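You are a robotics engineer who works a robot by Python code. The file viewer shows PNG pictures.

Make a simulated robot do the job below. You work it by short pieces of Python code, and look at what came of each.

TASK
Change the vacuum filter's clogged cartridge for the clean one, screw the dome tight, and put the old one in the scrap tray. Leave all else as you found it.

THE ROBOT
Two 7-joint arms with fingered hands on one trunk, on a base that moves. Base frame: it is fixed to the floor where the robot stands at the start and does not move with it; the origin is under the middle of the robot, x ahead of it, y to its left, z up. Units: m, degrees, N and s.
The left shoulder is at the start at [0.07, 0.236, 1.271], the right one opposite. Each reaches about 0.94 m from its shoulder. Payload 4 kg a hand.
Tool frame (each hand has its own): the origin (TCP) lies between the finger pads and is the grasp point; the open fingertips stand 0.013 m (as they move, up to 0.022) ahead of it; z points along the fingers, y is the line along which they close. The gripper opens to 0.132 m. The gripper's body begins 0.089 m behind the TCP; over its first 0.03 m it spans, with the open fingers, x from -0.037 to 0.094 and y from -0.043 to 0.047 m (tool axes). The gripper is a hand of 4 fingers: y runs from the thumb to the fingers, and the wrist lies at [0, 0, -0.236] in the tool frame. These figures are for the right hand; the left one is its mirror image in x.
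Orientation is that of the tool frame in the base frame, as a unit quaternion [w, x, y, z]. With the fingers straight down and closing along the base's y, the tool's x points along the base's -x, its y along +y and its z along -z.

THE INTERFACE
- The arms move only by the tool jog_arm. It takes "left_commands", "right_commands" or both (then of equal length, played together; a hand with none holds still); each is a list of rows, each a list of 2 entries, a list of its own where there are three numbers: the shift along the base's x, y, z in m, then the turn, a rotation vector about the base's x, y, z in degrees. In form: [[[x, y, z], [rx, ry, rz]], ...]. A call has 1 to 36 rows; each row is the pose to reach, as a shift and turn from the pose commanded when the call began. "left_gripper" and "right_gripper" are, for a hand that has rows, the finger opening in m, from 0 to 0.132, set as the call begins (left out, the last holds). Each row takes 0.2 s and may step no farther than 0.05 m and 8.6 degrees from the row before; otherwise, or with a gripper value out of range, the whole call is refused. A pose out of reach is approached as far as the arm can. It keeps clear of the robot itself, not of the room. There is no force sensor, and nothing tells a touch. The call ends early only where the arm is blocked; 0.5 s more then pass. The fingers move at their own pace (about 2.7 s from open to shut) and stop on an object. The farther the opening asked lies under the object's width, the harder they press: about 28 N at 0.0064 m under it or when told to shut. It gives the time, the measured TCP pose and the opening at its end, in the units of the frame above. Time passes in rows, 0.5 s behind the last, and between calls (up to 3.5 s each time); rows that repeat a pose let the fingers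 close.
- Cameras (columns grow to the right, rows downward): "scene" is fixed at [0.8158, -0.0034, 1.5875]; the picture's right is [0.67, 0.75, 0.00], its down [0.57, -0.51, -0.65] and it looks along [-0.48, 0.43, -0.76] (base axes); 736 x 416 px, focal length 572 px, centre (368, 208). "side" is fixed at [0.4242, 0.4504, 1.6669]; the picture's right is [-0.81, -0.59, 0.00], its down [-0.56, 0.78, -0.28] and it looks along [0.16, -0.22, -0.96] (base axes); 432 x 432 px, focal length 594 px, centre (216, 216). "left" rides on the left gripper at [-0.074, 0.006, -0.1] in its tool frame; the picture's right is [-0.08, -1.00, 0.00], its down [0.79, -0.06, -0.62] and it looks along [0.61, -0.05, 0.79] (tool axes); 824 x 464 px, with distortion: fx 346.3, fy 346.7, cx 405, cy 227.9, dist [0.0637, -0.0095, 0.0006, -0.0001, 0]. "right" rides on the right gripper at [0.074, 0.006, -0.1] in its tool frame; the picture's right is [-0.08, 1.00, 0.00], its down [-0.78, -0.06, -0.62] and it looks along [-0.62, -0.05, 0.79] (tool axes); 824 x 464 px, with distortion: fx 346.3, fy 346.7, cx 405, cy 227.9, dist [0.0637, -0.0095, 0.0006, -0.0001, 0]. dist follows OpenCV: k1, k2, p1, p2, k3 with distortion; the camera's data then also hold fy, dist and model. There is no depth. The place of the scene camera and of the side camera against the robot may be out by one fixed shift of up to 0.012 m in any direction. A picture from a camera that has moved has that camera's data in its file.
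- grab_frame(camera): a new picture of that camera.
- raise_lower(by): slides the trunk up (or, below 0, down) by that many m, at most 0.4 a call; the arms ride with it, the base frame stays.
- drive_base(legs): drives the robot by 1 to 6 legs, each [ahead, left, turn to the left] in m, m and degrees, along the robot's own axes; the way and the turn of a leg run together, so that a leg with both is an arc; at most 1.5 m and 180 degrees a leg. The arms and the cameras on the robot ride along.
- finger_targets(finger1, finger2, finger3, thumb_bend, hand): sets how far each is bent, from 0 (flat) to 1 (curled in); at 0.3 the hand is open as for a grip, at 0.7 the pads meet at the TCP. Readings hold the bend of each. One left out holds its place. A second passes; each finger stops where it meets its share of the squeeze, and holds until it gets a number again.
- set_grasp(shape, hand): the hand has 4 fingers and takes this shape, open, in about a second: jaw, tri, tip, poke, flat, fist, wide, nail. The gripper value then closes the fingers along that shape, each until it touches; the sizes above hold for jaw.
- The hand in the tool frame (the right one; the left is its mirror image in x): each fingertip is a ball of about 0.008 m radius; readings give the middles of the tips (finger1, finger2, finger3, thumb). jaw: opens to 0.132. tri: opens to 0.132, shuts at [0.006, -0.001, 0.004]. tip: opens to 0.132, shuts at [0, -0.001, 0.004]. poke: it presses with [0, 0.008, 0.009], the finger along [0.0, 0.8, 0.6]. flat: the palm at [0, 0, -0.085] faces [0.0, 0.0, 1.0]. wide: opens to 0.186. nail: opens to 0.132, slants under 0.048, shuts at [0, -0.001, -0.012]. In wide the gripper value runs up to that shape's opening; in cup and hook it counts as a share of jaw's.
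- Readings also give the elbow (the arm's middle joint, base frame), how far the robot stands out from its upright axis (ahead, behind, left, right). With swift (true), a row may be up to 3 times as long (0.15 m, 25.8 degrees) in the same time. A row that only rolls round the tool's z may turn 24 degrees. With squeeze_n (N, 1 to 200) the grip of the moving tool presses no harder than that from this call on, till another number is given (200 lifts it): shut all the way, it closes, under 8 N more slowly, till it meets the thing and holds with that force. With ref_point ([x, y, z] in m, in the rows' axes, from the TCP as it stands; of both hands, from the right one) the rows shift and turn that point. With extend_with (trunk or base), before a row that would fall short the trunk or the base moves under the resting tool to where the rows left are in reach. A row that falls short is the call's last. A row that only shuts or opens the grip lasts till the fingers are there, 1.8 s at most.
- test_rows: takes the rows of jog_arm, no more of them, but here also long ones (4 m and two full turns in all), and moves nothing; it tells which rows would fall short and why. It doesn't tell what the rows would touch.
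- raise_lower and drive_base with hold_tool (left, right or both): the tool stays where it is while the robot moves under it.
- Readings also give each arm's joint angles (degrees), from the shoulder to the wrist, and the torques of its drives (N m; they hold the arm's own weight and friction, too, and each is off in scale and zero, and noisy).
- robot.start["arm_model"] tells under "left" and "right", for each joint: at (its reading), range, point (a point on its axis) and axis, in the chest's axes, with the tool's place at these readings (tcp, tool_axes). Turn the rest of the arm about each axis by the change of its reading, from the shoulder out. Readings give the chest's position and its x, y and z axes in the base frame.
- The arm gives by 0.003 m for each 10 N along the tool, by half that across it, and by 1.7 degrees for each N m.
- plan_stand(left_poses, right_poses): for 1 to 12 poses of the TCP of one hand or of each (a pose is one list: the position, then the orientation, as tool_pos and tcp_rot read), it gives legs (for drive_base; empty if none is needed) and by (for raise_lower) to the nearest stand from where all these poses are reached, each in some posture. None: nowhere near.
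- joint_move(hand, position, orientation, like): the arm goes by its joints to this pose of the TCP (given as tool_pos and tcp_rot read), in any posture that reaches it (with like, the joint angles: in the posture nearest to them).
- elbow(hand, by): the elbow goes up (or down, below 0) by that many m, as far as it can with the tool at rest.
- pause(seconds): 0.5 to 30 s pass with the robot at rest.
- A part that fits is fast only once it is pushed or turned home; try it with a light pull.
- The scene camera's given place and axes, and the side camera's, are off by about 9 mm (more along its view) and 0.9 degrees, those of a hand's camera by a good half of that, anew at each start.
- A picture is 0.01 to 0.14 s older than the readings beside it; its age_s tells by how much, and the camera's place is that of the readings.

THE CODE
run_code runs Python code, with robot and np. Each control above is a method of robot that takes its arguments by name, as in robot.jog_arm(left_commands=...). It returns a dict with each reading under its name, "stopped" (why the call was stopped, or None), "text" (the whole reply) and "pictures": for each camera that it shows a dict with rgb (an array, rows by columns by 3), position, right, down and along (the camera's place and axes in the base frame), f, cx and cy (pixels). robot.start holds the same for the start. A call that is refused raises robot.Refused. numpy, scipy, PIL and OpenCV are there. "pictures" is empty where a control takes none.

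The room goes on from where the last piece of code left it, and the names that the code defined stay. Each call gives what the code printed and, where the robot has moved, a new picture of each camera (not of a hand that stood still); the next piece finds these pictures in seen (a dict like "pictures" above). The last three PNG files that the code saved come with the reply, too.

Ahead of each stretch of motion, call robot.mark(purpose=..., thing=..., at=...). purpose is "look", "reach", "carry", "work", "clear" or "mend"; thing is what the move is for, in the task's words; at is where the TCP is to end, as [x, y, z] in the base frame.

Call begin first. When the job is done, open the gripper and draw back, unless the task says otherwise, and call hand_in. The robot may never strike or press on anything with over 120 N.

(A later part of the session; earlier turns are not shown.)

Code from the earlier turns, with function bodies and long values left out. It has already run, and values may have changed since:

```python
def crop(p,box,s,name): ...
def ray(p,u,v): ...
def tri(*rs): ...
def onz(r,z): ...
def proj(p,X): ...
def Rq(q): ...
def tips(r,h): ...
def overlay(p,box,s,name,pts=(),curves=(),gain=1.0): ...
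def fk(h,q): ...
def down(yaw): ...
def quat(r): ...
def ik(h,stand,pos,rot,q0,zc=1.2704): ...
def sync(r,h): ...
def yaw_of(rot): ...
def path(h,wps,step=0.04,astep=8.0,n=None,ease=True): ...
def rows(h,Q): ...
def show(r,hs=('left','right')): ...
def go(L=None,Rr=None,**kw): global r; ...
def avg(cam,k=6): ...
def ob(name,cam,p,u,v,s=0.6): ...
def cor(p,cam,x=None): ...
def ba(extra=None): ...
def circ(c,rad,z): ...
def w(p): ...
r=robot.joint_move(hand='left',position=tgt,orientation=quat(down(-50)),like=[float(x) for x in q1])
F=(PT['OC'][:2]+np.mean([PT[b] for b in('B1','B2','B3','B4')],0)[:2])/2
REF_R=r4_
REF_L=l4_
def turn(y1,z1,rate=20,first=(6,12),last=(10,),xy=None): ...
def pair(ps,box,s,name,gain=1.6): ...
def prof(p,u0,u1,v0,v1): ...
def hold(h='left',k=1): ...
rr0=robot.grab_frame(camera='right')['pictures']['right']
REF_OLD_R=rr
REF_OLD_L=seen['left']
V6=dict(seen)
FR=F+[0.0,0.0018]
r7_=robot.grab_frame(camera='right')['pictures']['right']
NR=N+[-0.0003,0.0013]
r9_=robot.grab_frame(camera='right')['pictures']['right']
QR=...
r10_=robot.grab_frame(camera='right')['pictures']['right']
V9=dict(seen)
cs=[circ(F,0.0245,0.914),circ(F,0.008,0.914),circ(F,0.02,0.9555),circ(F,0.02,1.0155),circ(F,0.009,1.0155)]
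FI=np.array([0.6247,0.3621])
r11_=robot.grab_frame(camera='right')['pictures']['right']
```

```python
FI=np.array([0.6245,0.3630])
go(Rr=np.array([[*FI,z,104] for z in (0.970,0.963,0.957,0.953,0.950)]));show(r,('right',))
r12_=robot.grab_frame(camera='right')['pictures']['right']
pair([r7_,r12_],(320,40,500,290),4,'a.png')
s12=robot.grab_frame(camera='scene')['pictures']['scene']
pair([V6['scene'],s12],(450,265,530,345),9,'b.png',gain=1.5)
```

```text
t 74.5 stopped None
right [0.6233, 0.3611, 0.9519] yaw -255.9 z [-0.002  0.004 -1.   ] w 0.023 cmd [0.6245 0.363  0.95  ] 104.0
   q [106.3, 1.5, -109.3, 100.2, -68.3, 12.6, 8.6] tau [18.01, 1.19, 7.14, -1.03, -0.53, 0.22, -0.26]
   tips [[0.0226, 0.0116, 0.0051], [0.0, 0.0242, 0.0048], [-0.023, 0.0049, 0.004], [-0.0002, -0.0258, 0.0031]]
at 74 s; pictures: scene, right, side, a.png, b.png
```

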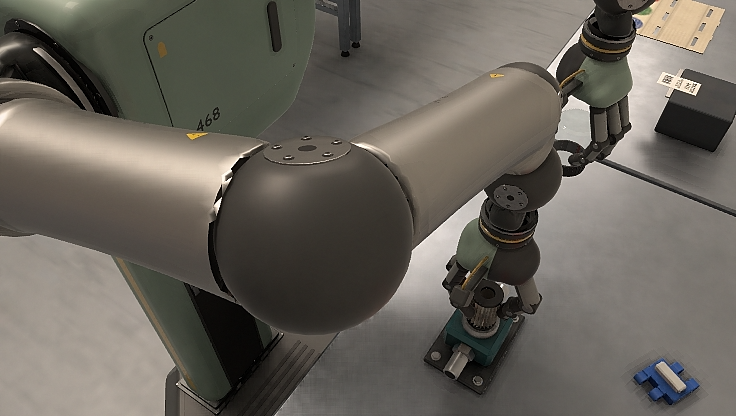

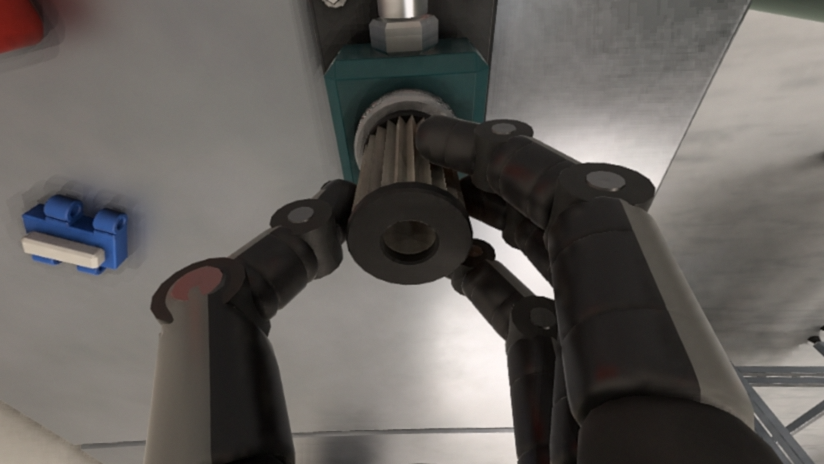

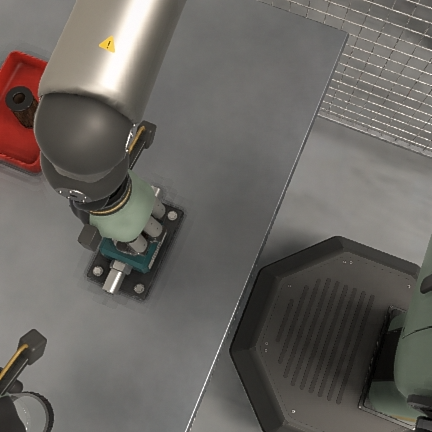

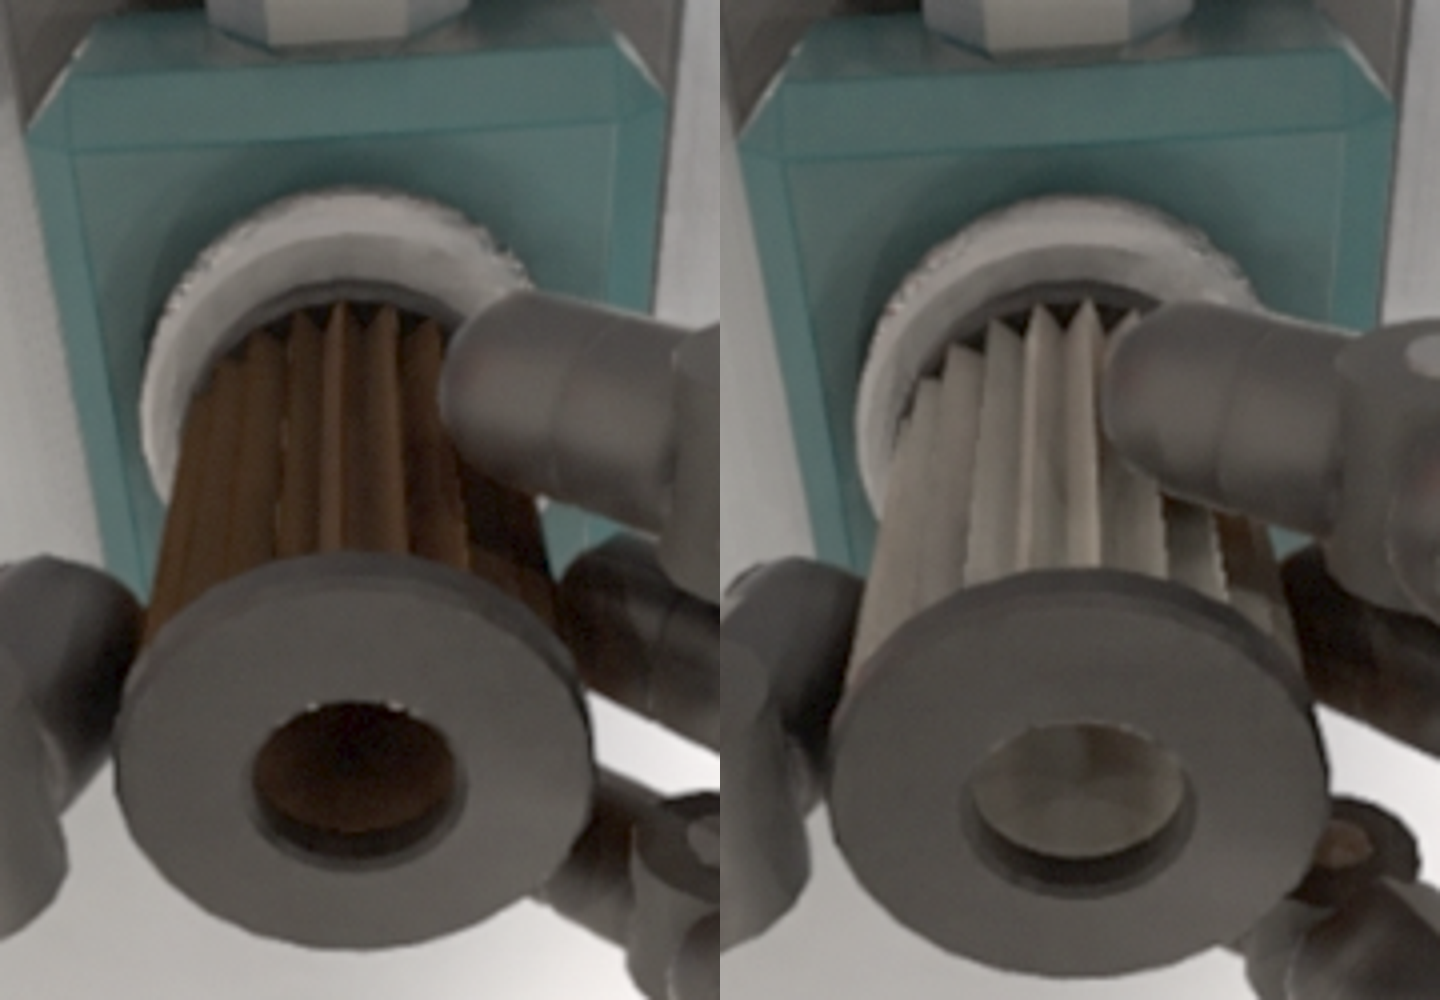

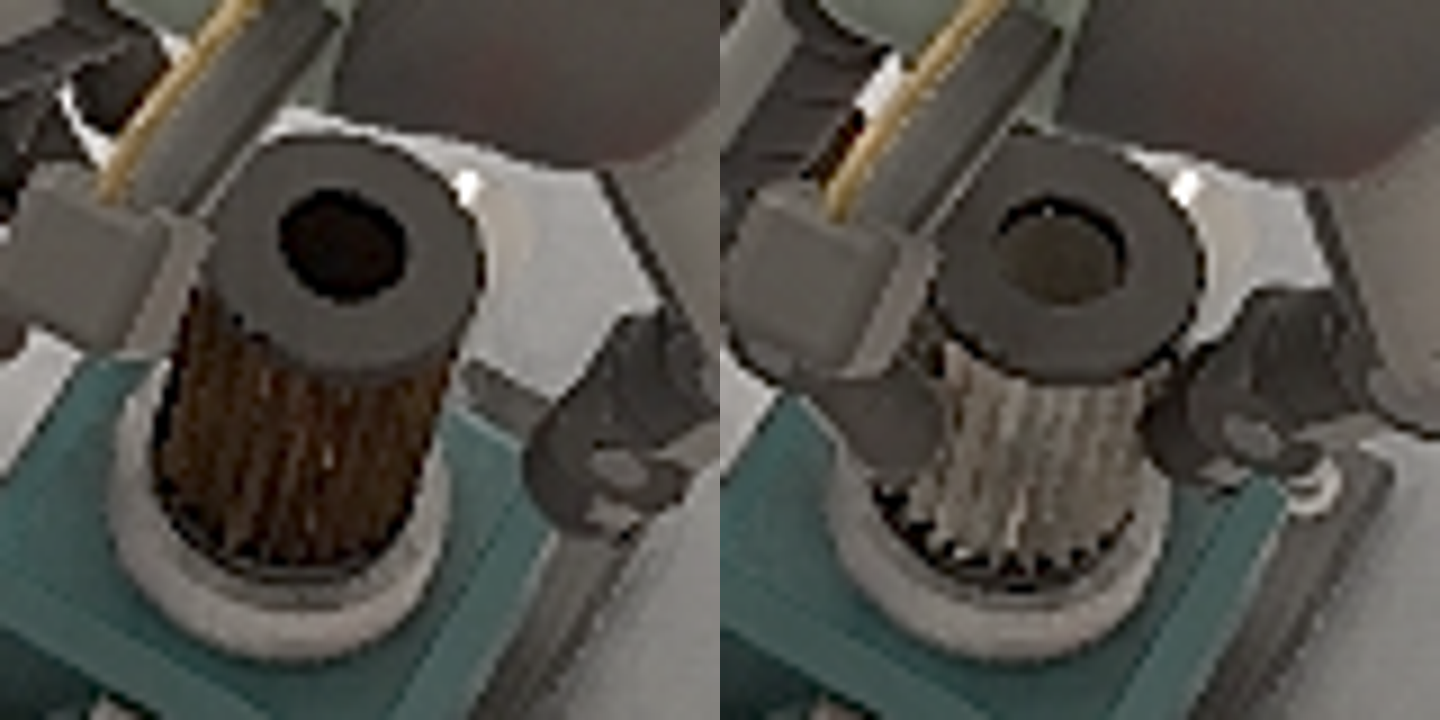

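```python
robot.mark(purpose="clear",thing="clean cartridge",at=[0.6245,0.363,1.0])
go(Rr=np.vstack([hold('right'),[[*FI,0.965,104],[0.626,0.358,0.992,104]]]),right_gripper=0.07,squeeze_n=200)
robot.mark(purpose="carry",thing="dome",at=[*map(float,F),0.951])
QR=path('right',[[0.655,0.27,1.025,104],[0.74,0.05,1.03,104]],step=0.04)
QL=path('left',[[*F,1.035,266.5]],n=len(QR)-1)
QL=np.vstack([hold('left'),QL])
print(np.c_[QL[:,:3],QR[:,:3]])
go(L=QL,Rr=QR);show(r)
rr=robot.grab_frame(camera='right')['pictures']['right']
pair([REF_OLD_R,rr],(410,330,510,464),7,'a.png')
l13=robot.grab_frame(camera='left')['pictures']['left']
pair([REF_OLD_L,l13],(290,20,520,350),3,'b.png',gain=1.8)
```

```text
[[0.565  0.6    1.04   0.631  0.342  1.    ]
 [0.5686 0.5851 1.0397 0.6415 0.3096 1.0152]
 [0.5759 0.5553 1.0391 0.653  0.2756 1.0245]
 [0.5832 0.5255 1.0384 0.6655 0.2406 1.0263]
 [0.5904 0.4957 1.0378 0.6782 0.2057 1.0276]
 [0.5977 0.4659 1.0372 0.6913 0.1708 1.0286]
 [0.605  0.4361 1.0366 0.7048 0.1361 1.0293]
 [0.6123 0.4063 1.0359 0.7186 0.1016 1.0298]
 [0.6195 0.3765 1.0353 0.7328 0.0672 1.03  ]
 [0.6232 0.3616 1.035  0.74   0.05   1.03  ]]
t 79.9 stopped None
left [0.6226, 0.3609, 1.0354] yaw -93.5 z [-0.001 -0.001 -1.   ] w 0.0459 cmd [0.6232 0.3616 1.035 ] 266.5
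   q [119.6, 19.7, -110.2, 115.9, -69.2, 20.6, 167.4] tau [15.3, 0.5, 6.14, -2.15, -0.16, 0.08, -0.03]
   tips [[-0.0231, 0.0241, 0.0055], [0.0008, 0.0346, 0.0045], [0.023, 0.026, 0.0048], [0.0004, -0.0343, 0.0037]]
right [0.7392, 0.0466, 1.0284] yaw -256.0 z [-0.003  0.002 -1.   ] w 0.0703 cmd [0.74 0.05 1.03] 104.0
   q [125.5, 49.5, -123.6, 116.2, -75.2, 17.6, -27.4] tau [16.32, -5.72, 9.22, -2.47, 0.13, 0.1, -0.18]
   tips [[0.0228, 0.0432, 0.0044], [-0.0001, 0.0433, 0.0058], [-0.0231, 0.0418, 0.0051], [-0.0003, -0.045, 0.0029]]
at 80 s; pictures: scene, right, left, side, a.png, b.png
```

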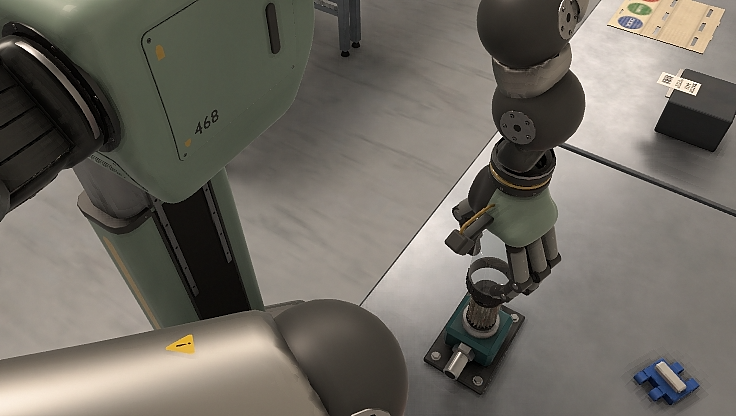

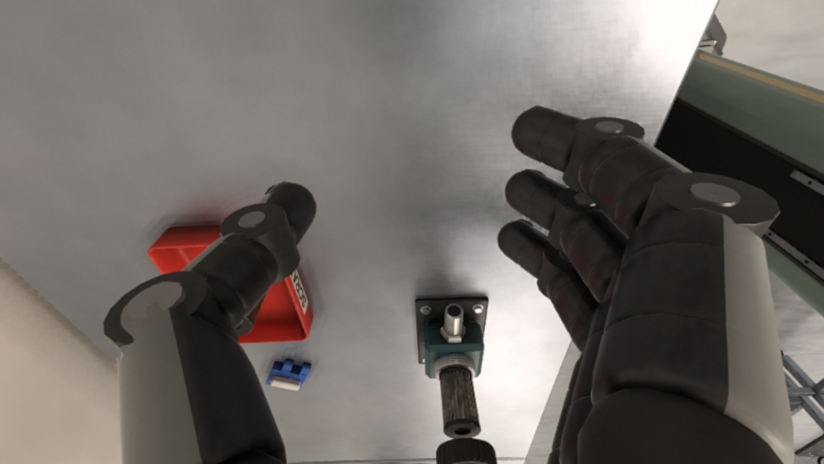

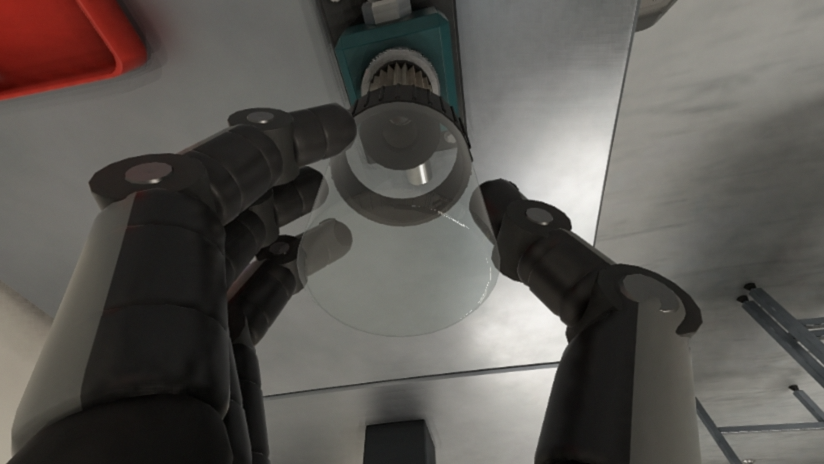

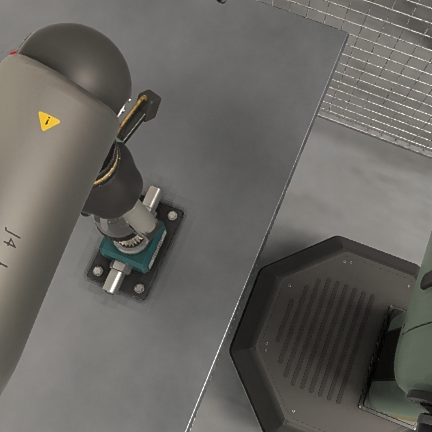

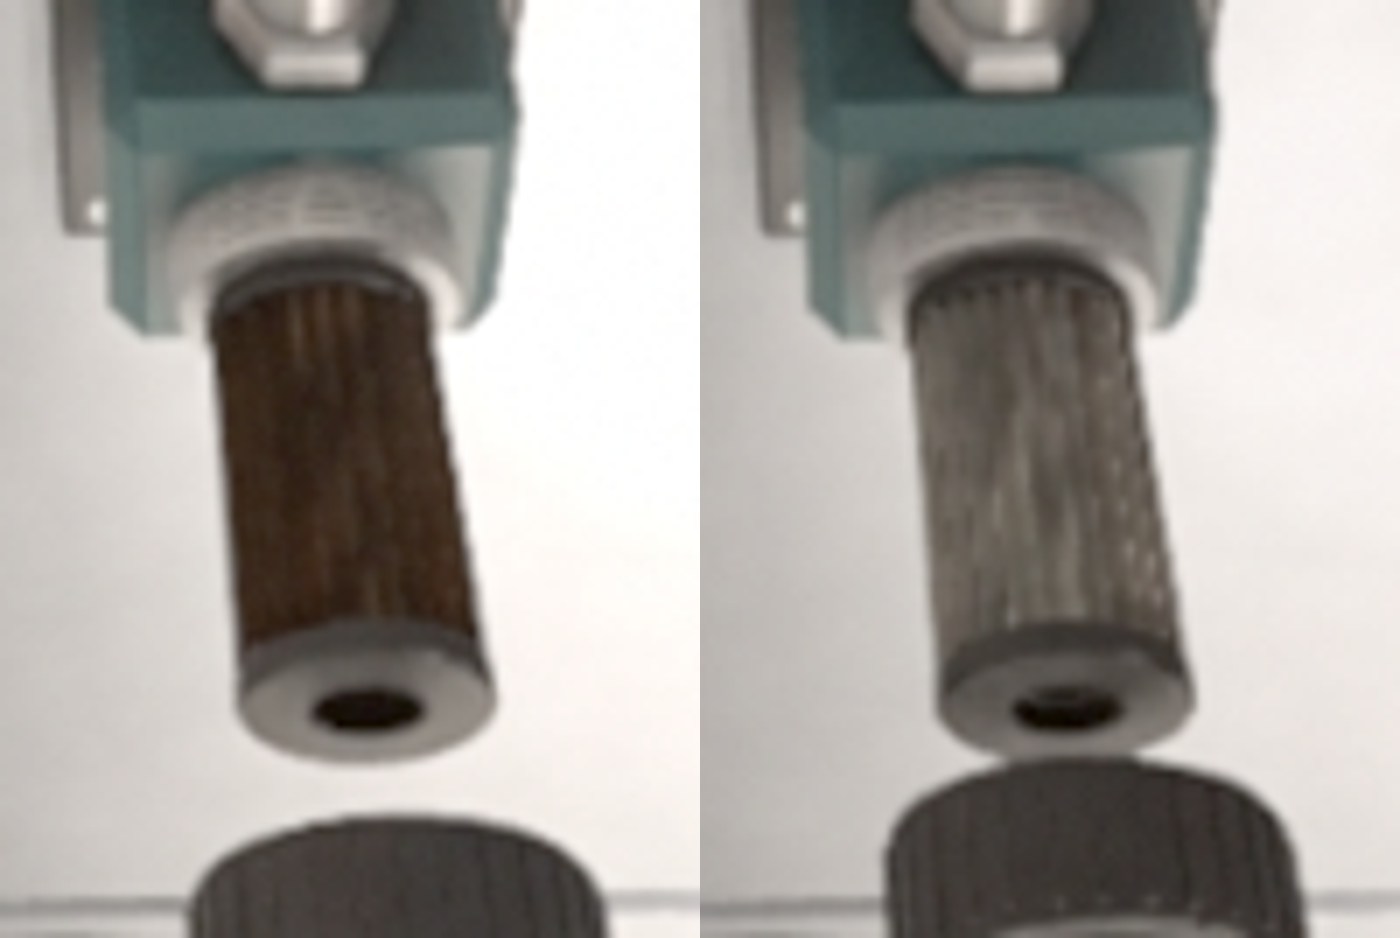

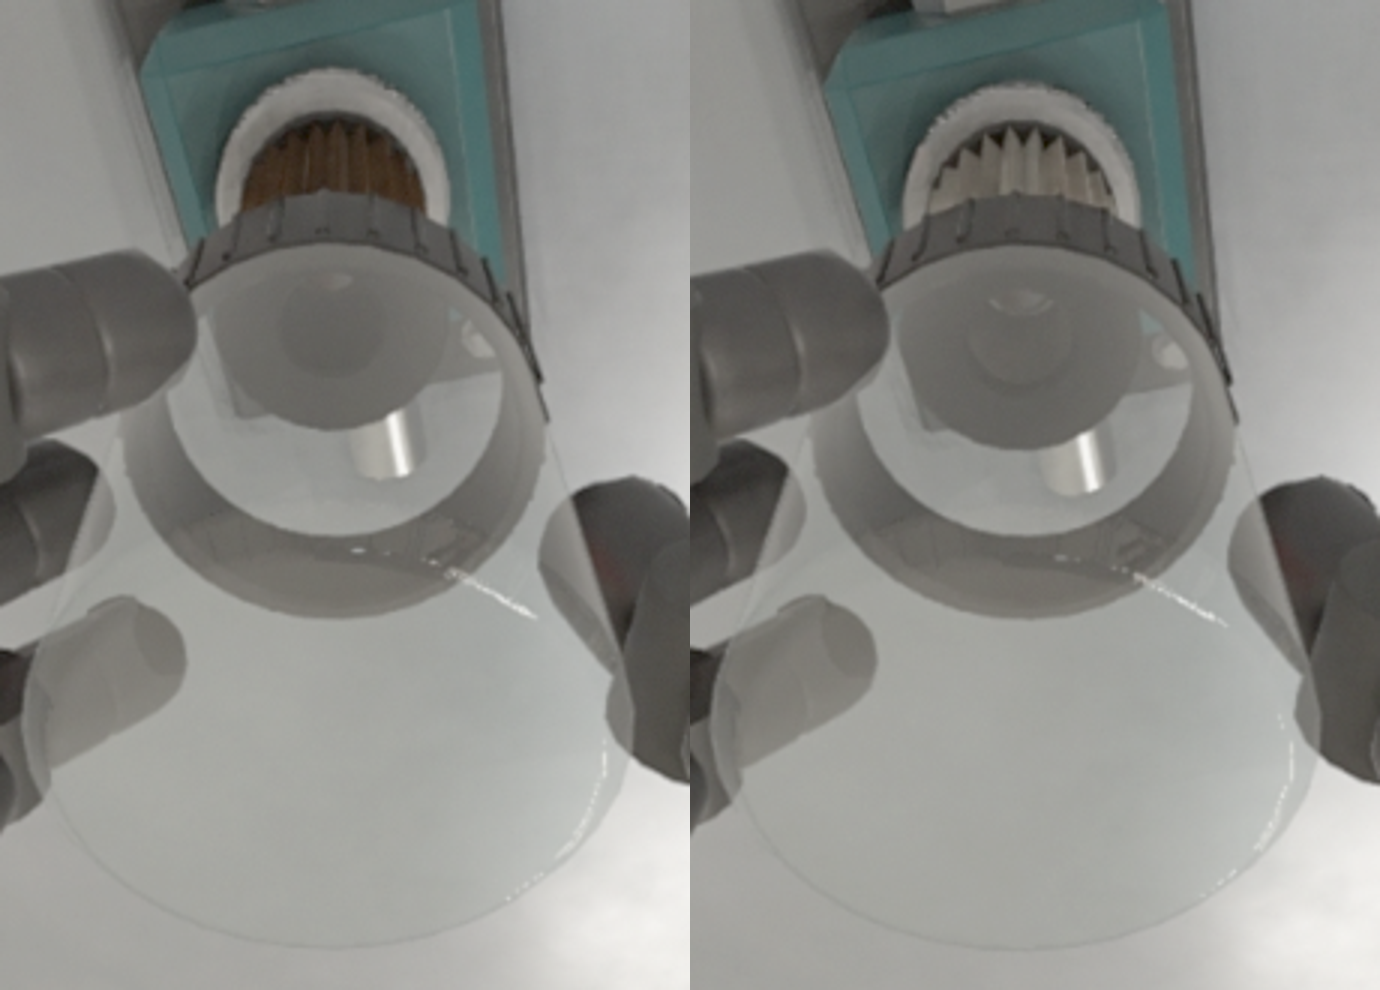

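```python
REF_NEW_R=rr
go(L=np.array([[*F,z,266.5] for z in (1.026,1.012,0.996,0.980,0.968,0.961)]));show(r,('left',))
err=np.array(r['left_tool_pos'][:2])-[0.6227,0.3615];print('err',err)
rr=robot.grab_frame(camera='right')['pictures']['right']
overlay(rr,(410,330,510,464),7,'a.png',gain=1.6)
```

```text
t 81.7 stopped None
left [0.624, 0.362, 0.96] yaw -93.5 z [-0.001  0.001 -1.   ] w 0.0459 cmd [0.6232 0.3616 0.961 ] 266.5
   q [111.9, 18.0, -115.0, 115.0, -65.3, 11.4, 167.2] tau [15.64, 0.08, 6.54, -1.13, 0.02, 0.02, -0.04]
   tips [[-0.0231, 0.0241, 0.0055], [0.0008, 0.0346, 0.0045], [0.023, 0.026, 0.0048], [0.0004, -0.0343, 0.0037]]
err [0.0013 0.0005]
at 82 s; pictures: scene, left, side, a.png
```

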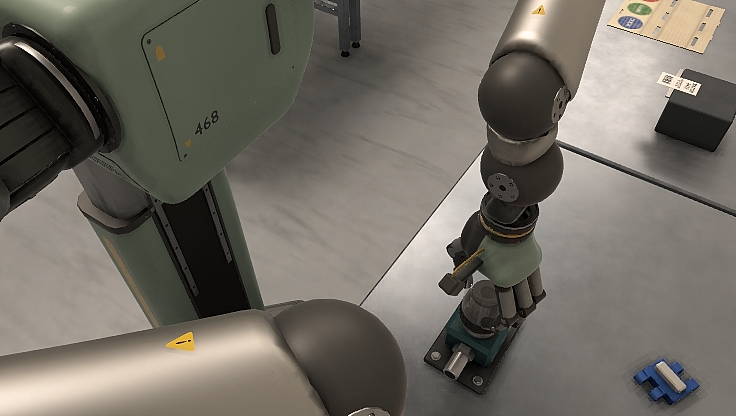

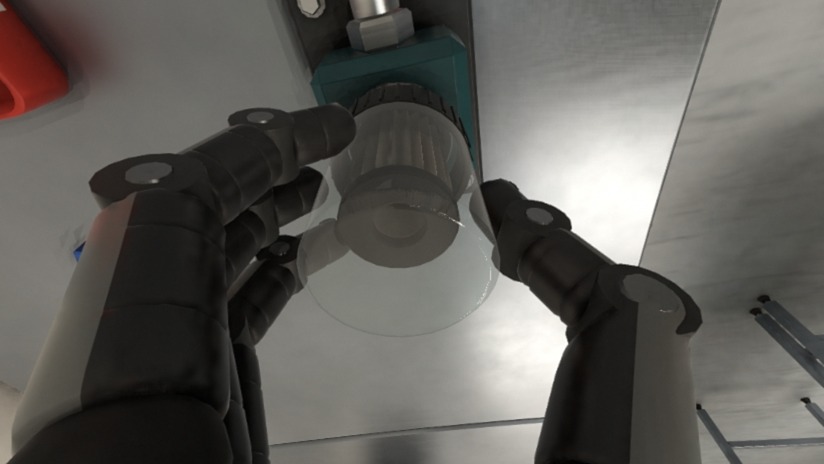

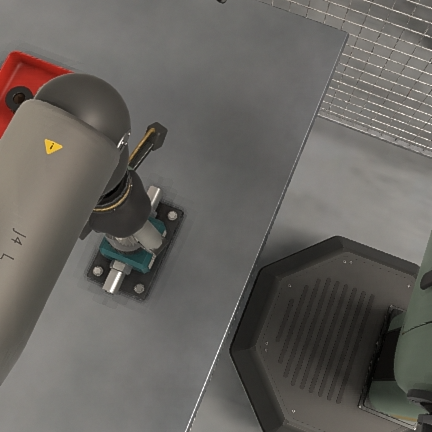

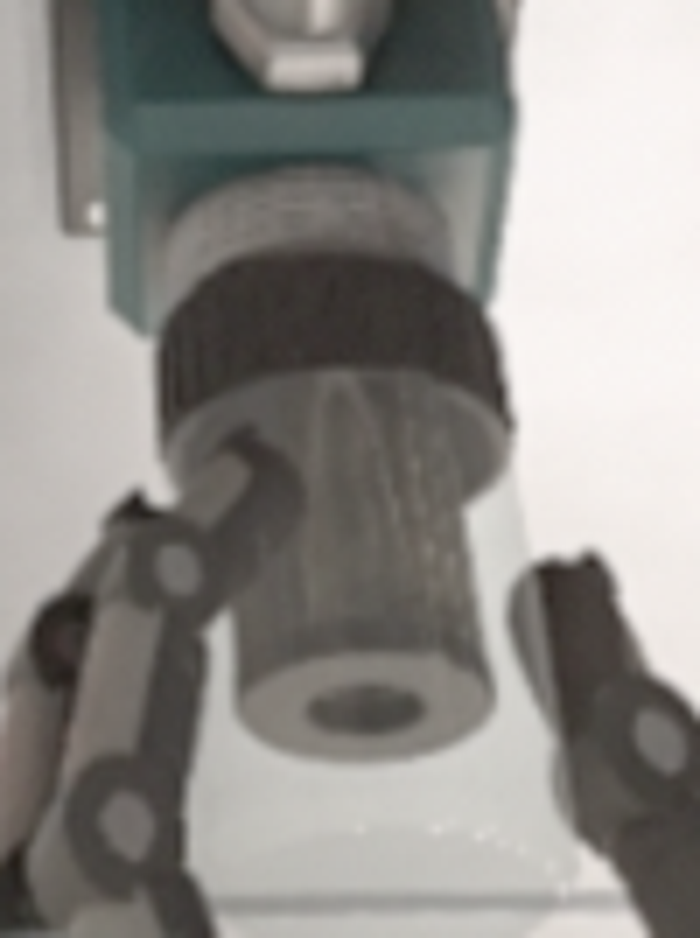

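```python
FL=F+[-0.0005,-0.0002]
go(L=np.array([[*FL,z,266.5] for z in (0.957,0.953,0.950,0.948)]));show(r,('left',))
rr=robot.grab_frame(camera='right')['pictures']['right']
pair([rr0,rr],(410,330,510,464),7,'a.png')
print(prof(rr0,455,468,440,464));print(prof(rr,455,468,440,464))
print(prof(rr0,452,460,346,382));print(prof(rr,452,460,346,382))
l14=robot.grab_frame(camera='left')['pictures']['left']
```

```text
t 82.8 stopped None
left [0.6226, 0.3598, 0.9503] yaw -93.3 z [ 0.004  0.004 -1.   ] w 0.0459 cmd [0.6227 0.3614 0.948 ] 266.5
   q [110.6, 17.7, -115.5, 114.7, -64.8, 9.7, 167.2] tau [12.48, -0.82, 4.65, -0.18, 0.15, 0.46, -0.02]
   tips [[-0.0231, 0.0241, 0.0055], [0.0008, 0.0346, 0.0045], [0.023, 0.026, 0.0048], [0.0004, -0.0343, 0.0037]]
[164. 166. 164. 164. 163. 163. 163. 162. 162. 162. 162. 161. 160. 157.
 161. 181. 183. 158. 126. 125. 153. 188. 191. 189.]
[164. 164. 163. 162. 162. 161. 161. 161. 161. 160. 159. 160. 159. 157.
 155. 164. 179. 154. 121. 122. 153. 186. 189. 187.]
[47. 47. 46. 46. 43. 31. 18. 23. 36. 39. 32. 20. 16. 17. 17. 17. 17. 18.
 18. 18. 18. 18. 19. 19. 20. 21. 28. 38. 35. 34. 34. 35. 36. 41. 45. 46.]
[49. 48. 46. 46. 44. 35. 19. 21. 34. 36. 37. 29. 19. 17. 18. 18. 18. 19.
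 19. 19. 20. 20. 21. 21. 21. 21. 24. 31. 37. 40. 41. 41. 42. 46. 51. 53.]
at 83 s; pictures: scene, left, side, a.png
```

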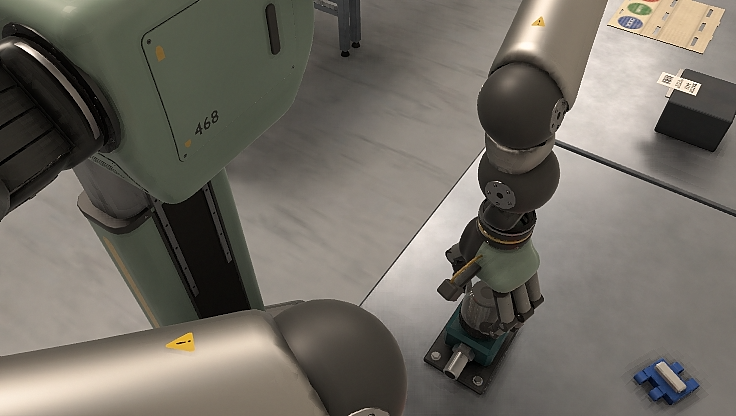

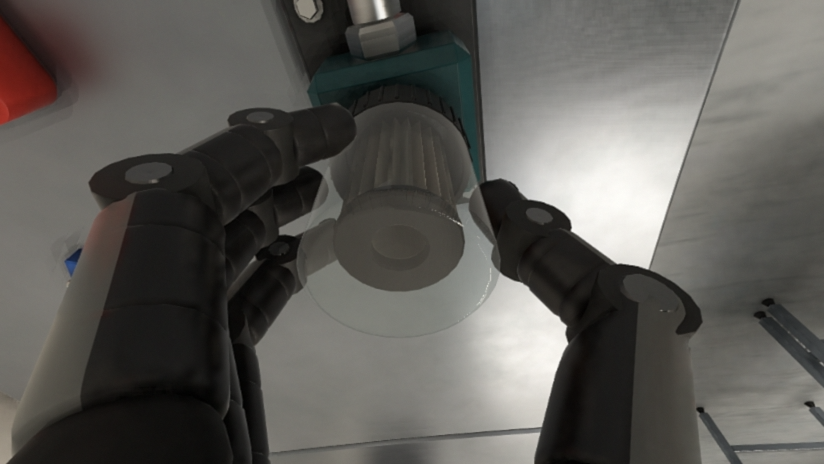

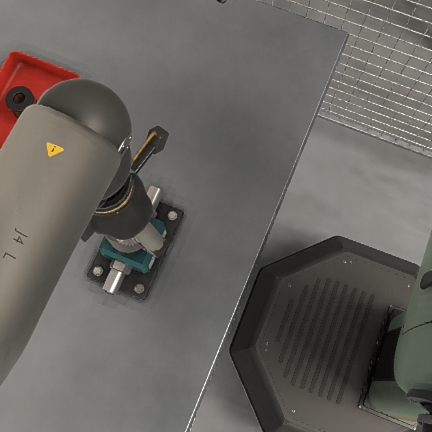

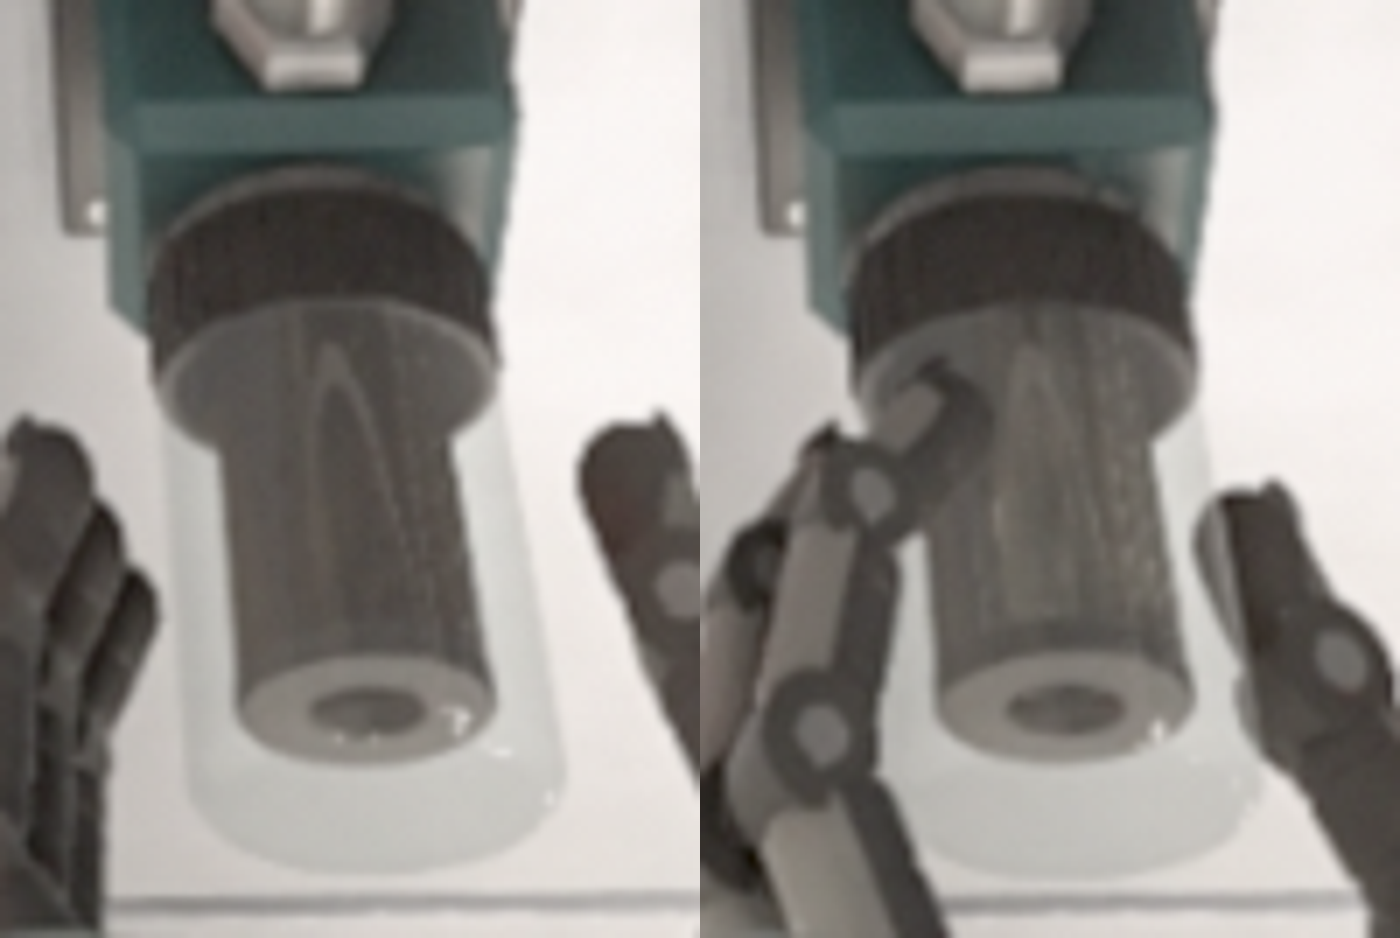

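```python
robot.mark(purpose="work",thing="dome",at=[*map(float,F),0.945])
go(L=turn(-63.5,0.9462,rate=22.5,first=(7,14),last=(14,),xy=F));show(r,('left',))
rr=robot.grab_frame(camera='right')['pictures']['right']
l15=robot.grab_frame(camera='left')['pictures']['left']
pair([l14,l15],(320,50,500,200),4,'a.png',gain=2)
pair([REF_R,rr],(410,330,510,464),7,'b.png')
print(prof(rr,455,468,440,464));print(prof(rr,452,460,346,382))
```

```text
t 86.6 stopped None
left [0.6245, 0.3606, 0.9491] yaw -63.3 z [ 0.004  0.002 -1.   ] w 0.0461 cmd [0.6232 0.3616 0.9462] -63.5
   q [123.8, 9.3, -132.4, 116.4, -44.5, 15.3, -156.8] tau [12.55, 0.26, 2.59, 0.35, -0.33, 0.53, -0.01]
   tips [[-0.0231, 0.0241, 0.0055], [0.0008, 0.0346, 0.0045], [0.023, 0.026, 0.0048], [0.0004, -0.0343, 0.0037]]
[162. 161. 160. 160. 160. 160. 159. 159. 158. 158. 157. 156. 157. 169.
 181. 183. 178. 146. 116. 124. 162. 185. 186. 185.]
[46. 45. 44. 44. 42. 28. 15. 20. 32. 32. 19. 15. 16. 17. 16. 18. 18. 18.
 18. 18. 18. 19. 19. 21. 23. 31. 35. 38. 38. 39. 40. 42. 45. 49. 52. 53.]
at 87 s; pictures: scene, left, side, a.png, b.png
```

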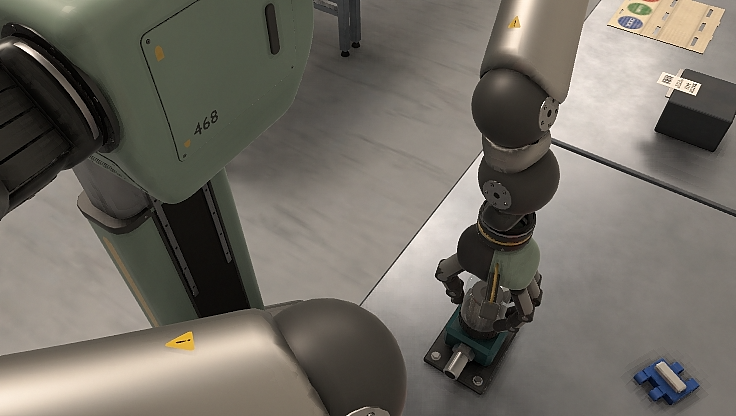

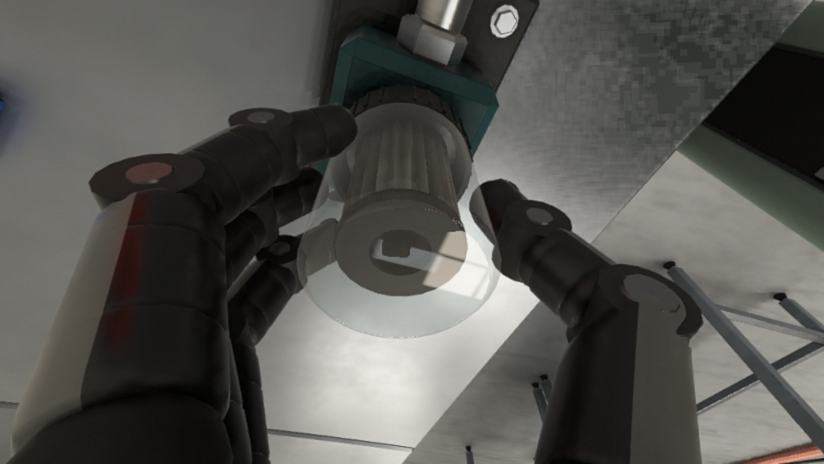

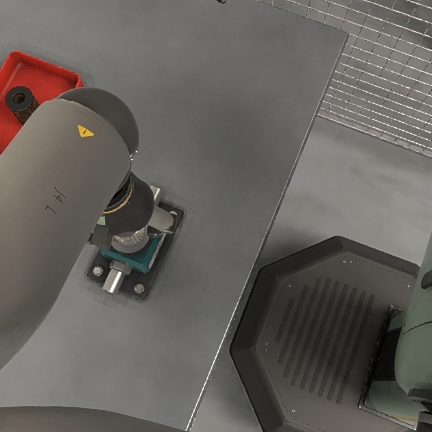

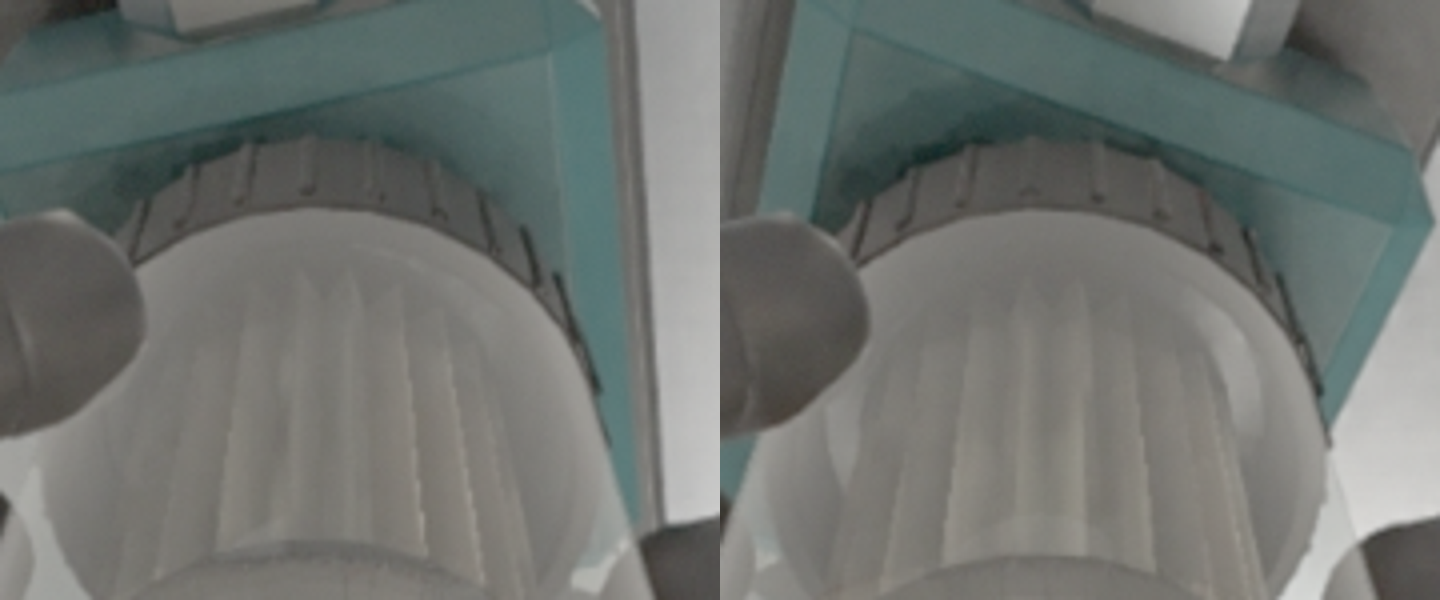

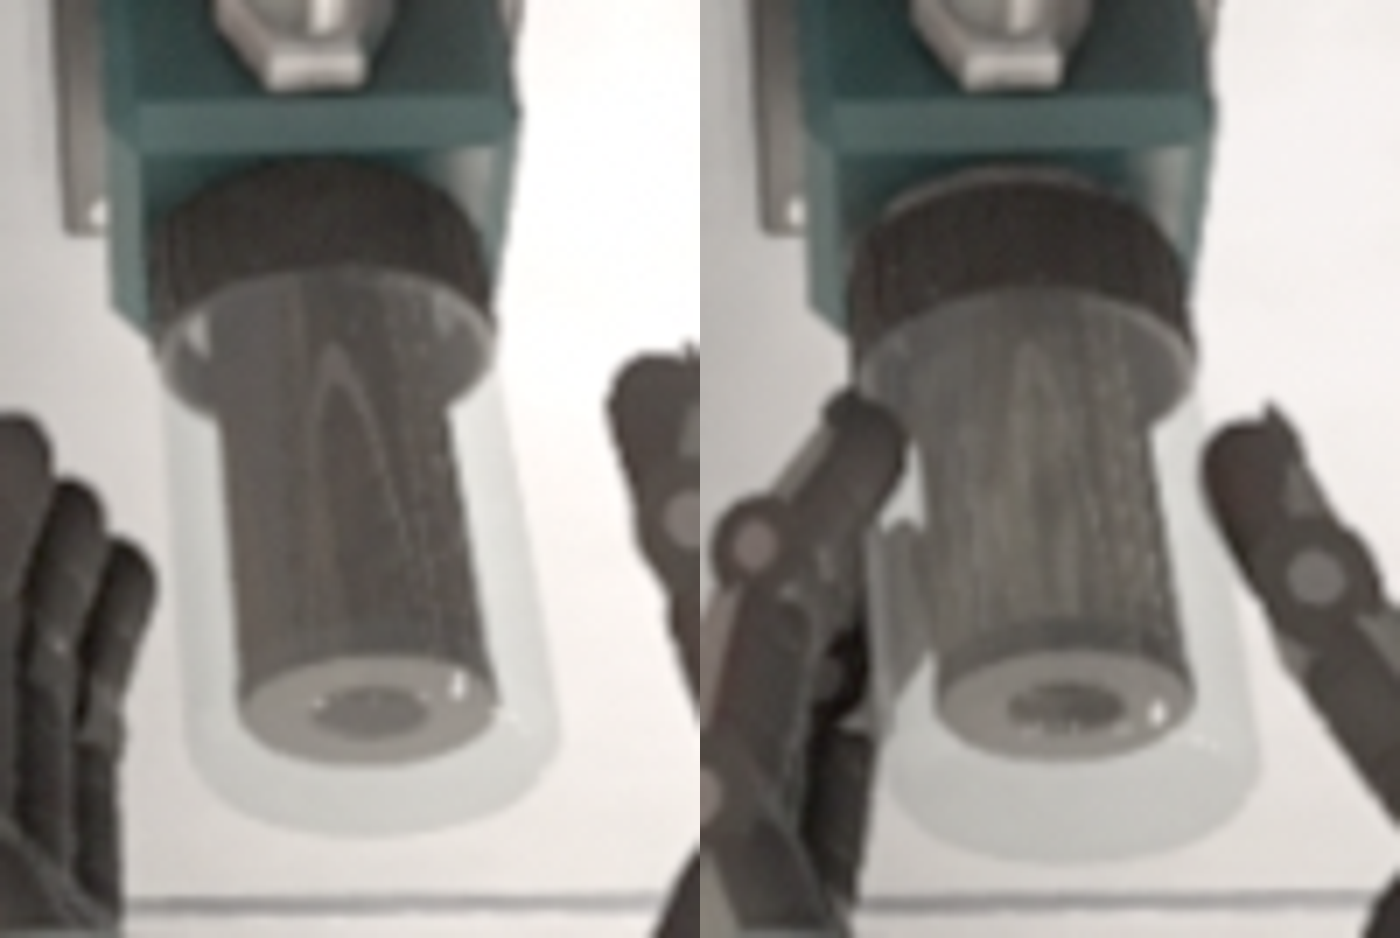

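```python
def restroke(zgrip,yend,zend,ystart=266.5,**kw):
    go(L=np.vstack([hold(),turn(ystart,zgrip,rate=23.5,first=(14,),last=(14,))]),left_gripper=0.072)
    if r['stopped']: return
    go(L=np.vstack([hold(),turn(yend,zend,rate=kw.get('rate',23.5),first=kw.get('first',(14,)),last=kw.get('last',(14,)))]),left_gripper=0.0)
    show(r,('left',))
restroke(0.948,-63.5,0.9452)
rr=robot.grab_frame(camera='right')['pictures']['right']
pair([REF_R,rr],(410,330,510,464),7,'b.png')
print(prof(rr,455,468,440,464));print(prof(rr,452,460,346,382))
```

```text
t 96.0 stopped None
left [0.6237, 0.3623, 0.9447] yaw -63.6 z [-0.003  0.002 -1.   ] w 0.0464 cmd [0.6232 0.3616 0.9452] -63.5
   q [122.3, 10.0, -131.4, 115.9, -46.2, 15.1, -157.9] tau [13.29, 0.07, 5.14, -1.29, 0.83, 0.5, -0.06]
   tips [[-0.023, 0.0252, 0.005], [-0.0005, 0.0347, 0.0052], [0.0226, 0.0238, 0.0046], [-0.0004, -0.0347, 0.003]]
[177. 175. 174. 174. 174. 174. 173. 172. 172. 170. 170. 183. 197. 198.
 197. 197. 193. 161. 127. 134. 171. 200. 202. 200.]
[51. 50. 48. 48. 45. 27. 15. 18. 22. 18. 17. 18. 18. 19. 19. 20. 21. 21.
 21. 22. 23. 23. 24. 28. 36. 41. 43. 43. 44. 46. 48. 49. 51. 55. 59. 61.]
at 96 s; pictures: scene, left, side, b.png
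```

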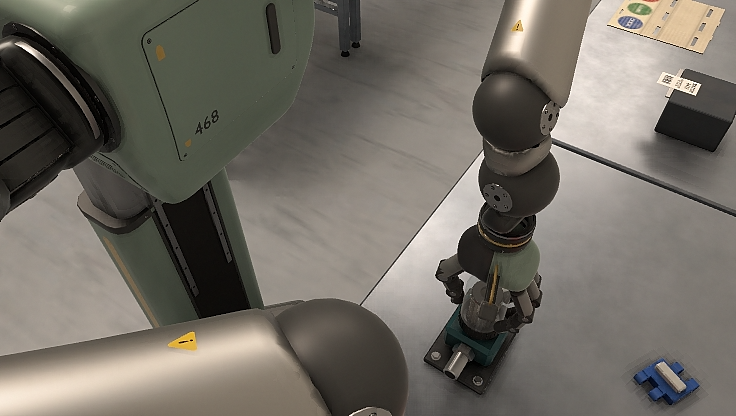

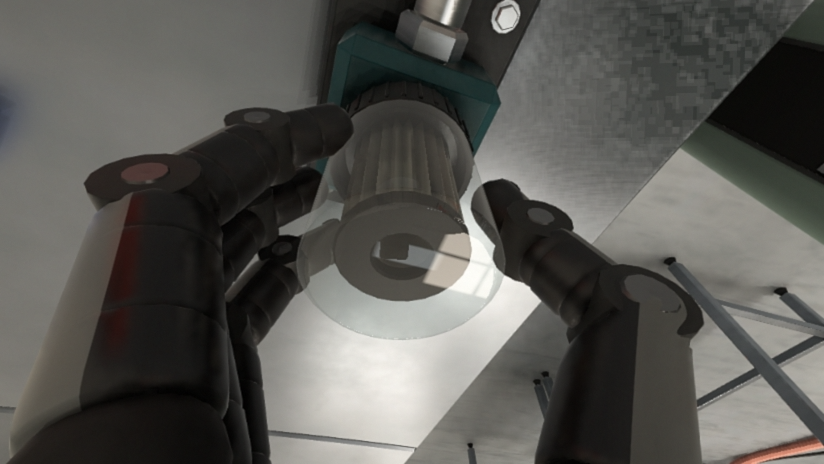

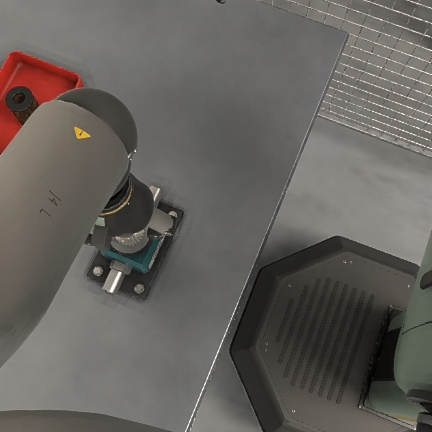

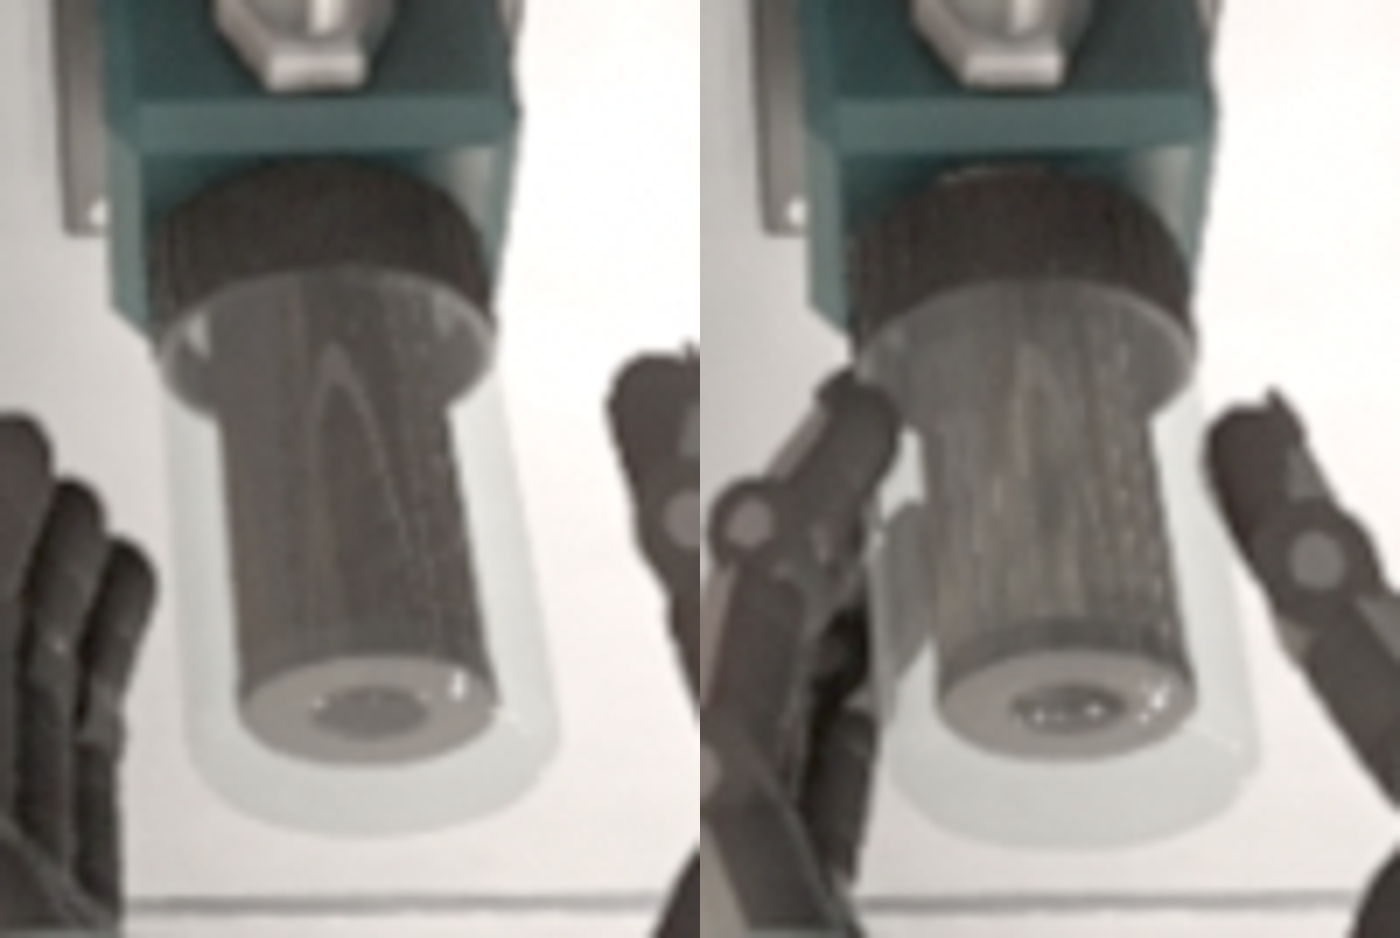

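```python
restroke(0.946,-63.5,0.9436,last=(16,12,8))
rr=robot.grab_frame(camera='right')['pictures']['right']
pair([REF_R,rr],(410,330,510,464),7,'b.png')
print(prof(REF_R,455,468,440,464));print(prof(rr,455,468,440,464));print(prof(REF_R,452,460,346,382));print(prof(rr,452,460,346,382))
l16=robot.grab_frame(camera='left')['pictures']['left']
pair([REF_L,l16],(320,50,500,200),4,'a.png',gain=2)
```

```text
t 105.3 stopped None
left [0.6228, 0.361, 0.9441] yaw -63.8 z [-0.006  0.001 -1.   ] w 0.0463 cmd [0.6232 0.3616 0.9436] -63.5
   q [122.4, 9.8, -131.6, 115.9, -45.9, 15.2, -158.0] tau [14.54, 0.88, 4.75, -1.27, -0.35, 0.39, -0.03]
   tips [[-0.0224, 0.0245, 0.0045], [-0.0001, 0.0351, 0.0052], [0.0226, 0.0269, 0.0044], [0.0002, -0.0339, 0.0028]]
[175. 178. 176. 176. 176. 175. 176. 174. 175. 186. 202. 204. 203. 201.
 200. 200. 197. 175. 140. 131. 156. 202. 206. 203.]
[167. 166. 165. 165. 165. 165. 164. 163. 162. 167. 184. 190. 190. 188.
 187. 188. 184. 152. 120. 127. 164. 190. 192. 190.]
[51. 50. 48. 47. 45. 31. 15. 16. 16. 17. 17. 18. 19. 21. 21. 22. 22. 22.
 23. 22. 23. 25. 31. 37. 37. 36. 37. 37. 38. 40. 40. 40. 40. 44. 48. 50.]
[48. 47. 46. 45. 42. 30. 16. 13. 13. 15. 15. 15. 16. 17. 17. 18. 19. 19.
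 18. 19. 19. 21. 31. 36. 37. 38. 40. 42. 43. 45. 46. 47. 49. 53. 55. 57.]
at 105 s; pictures: scene, side, b.png, a.png
```

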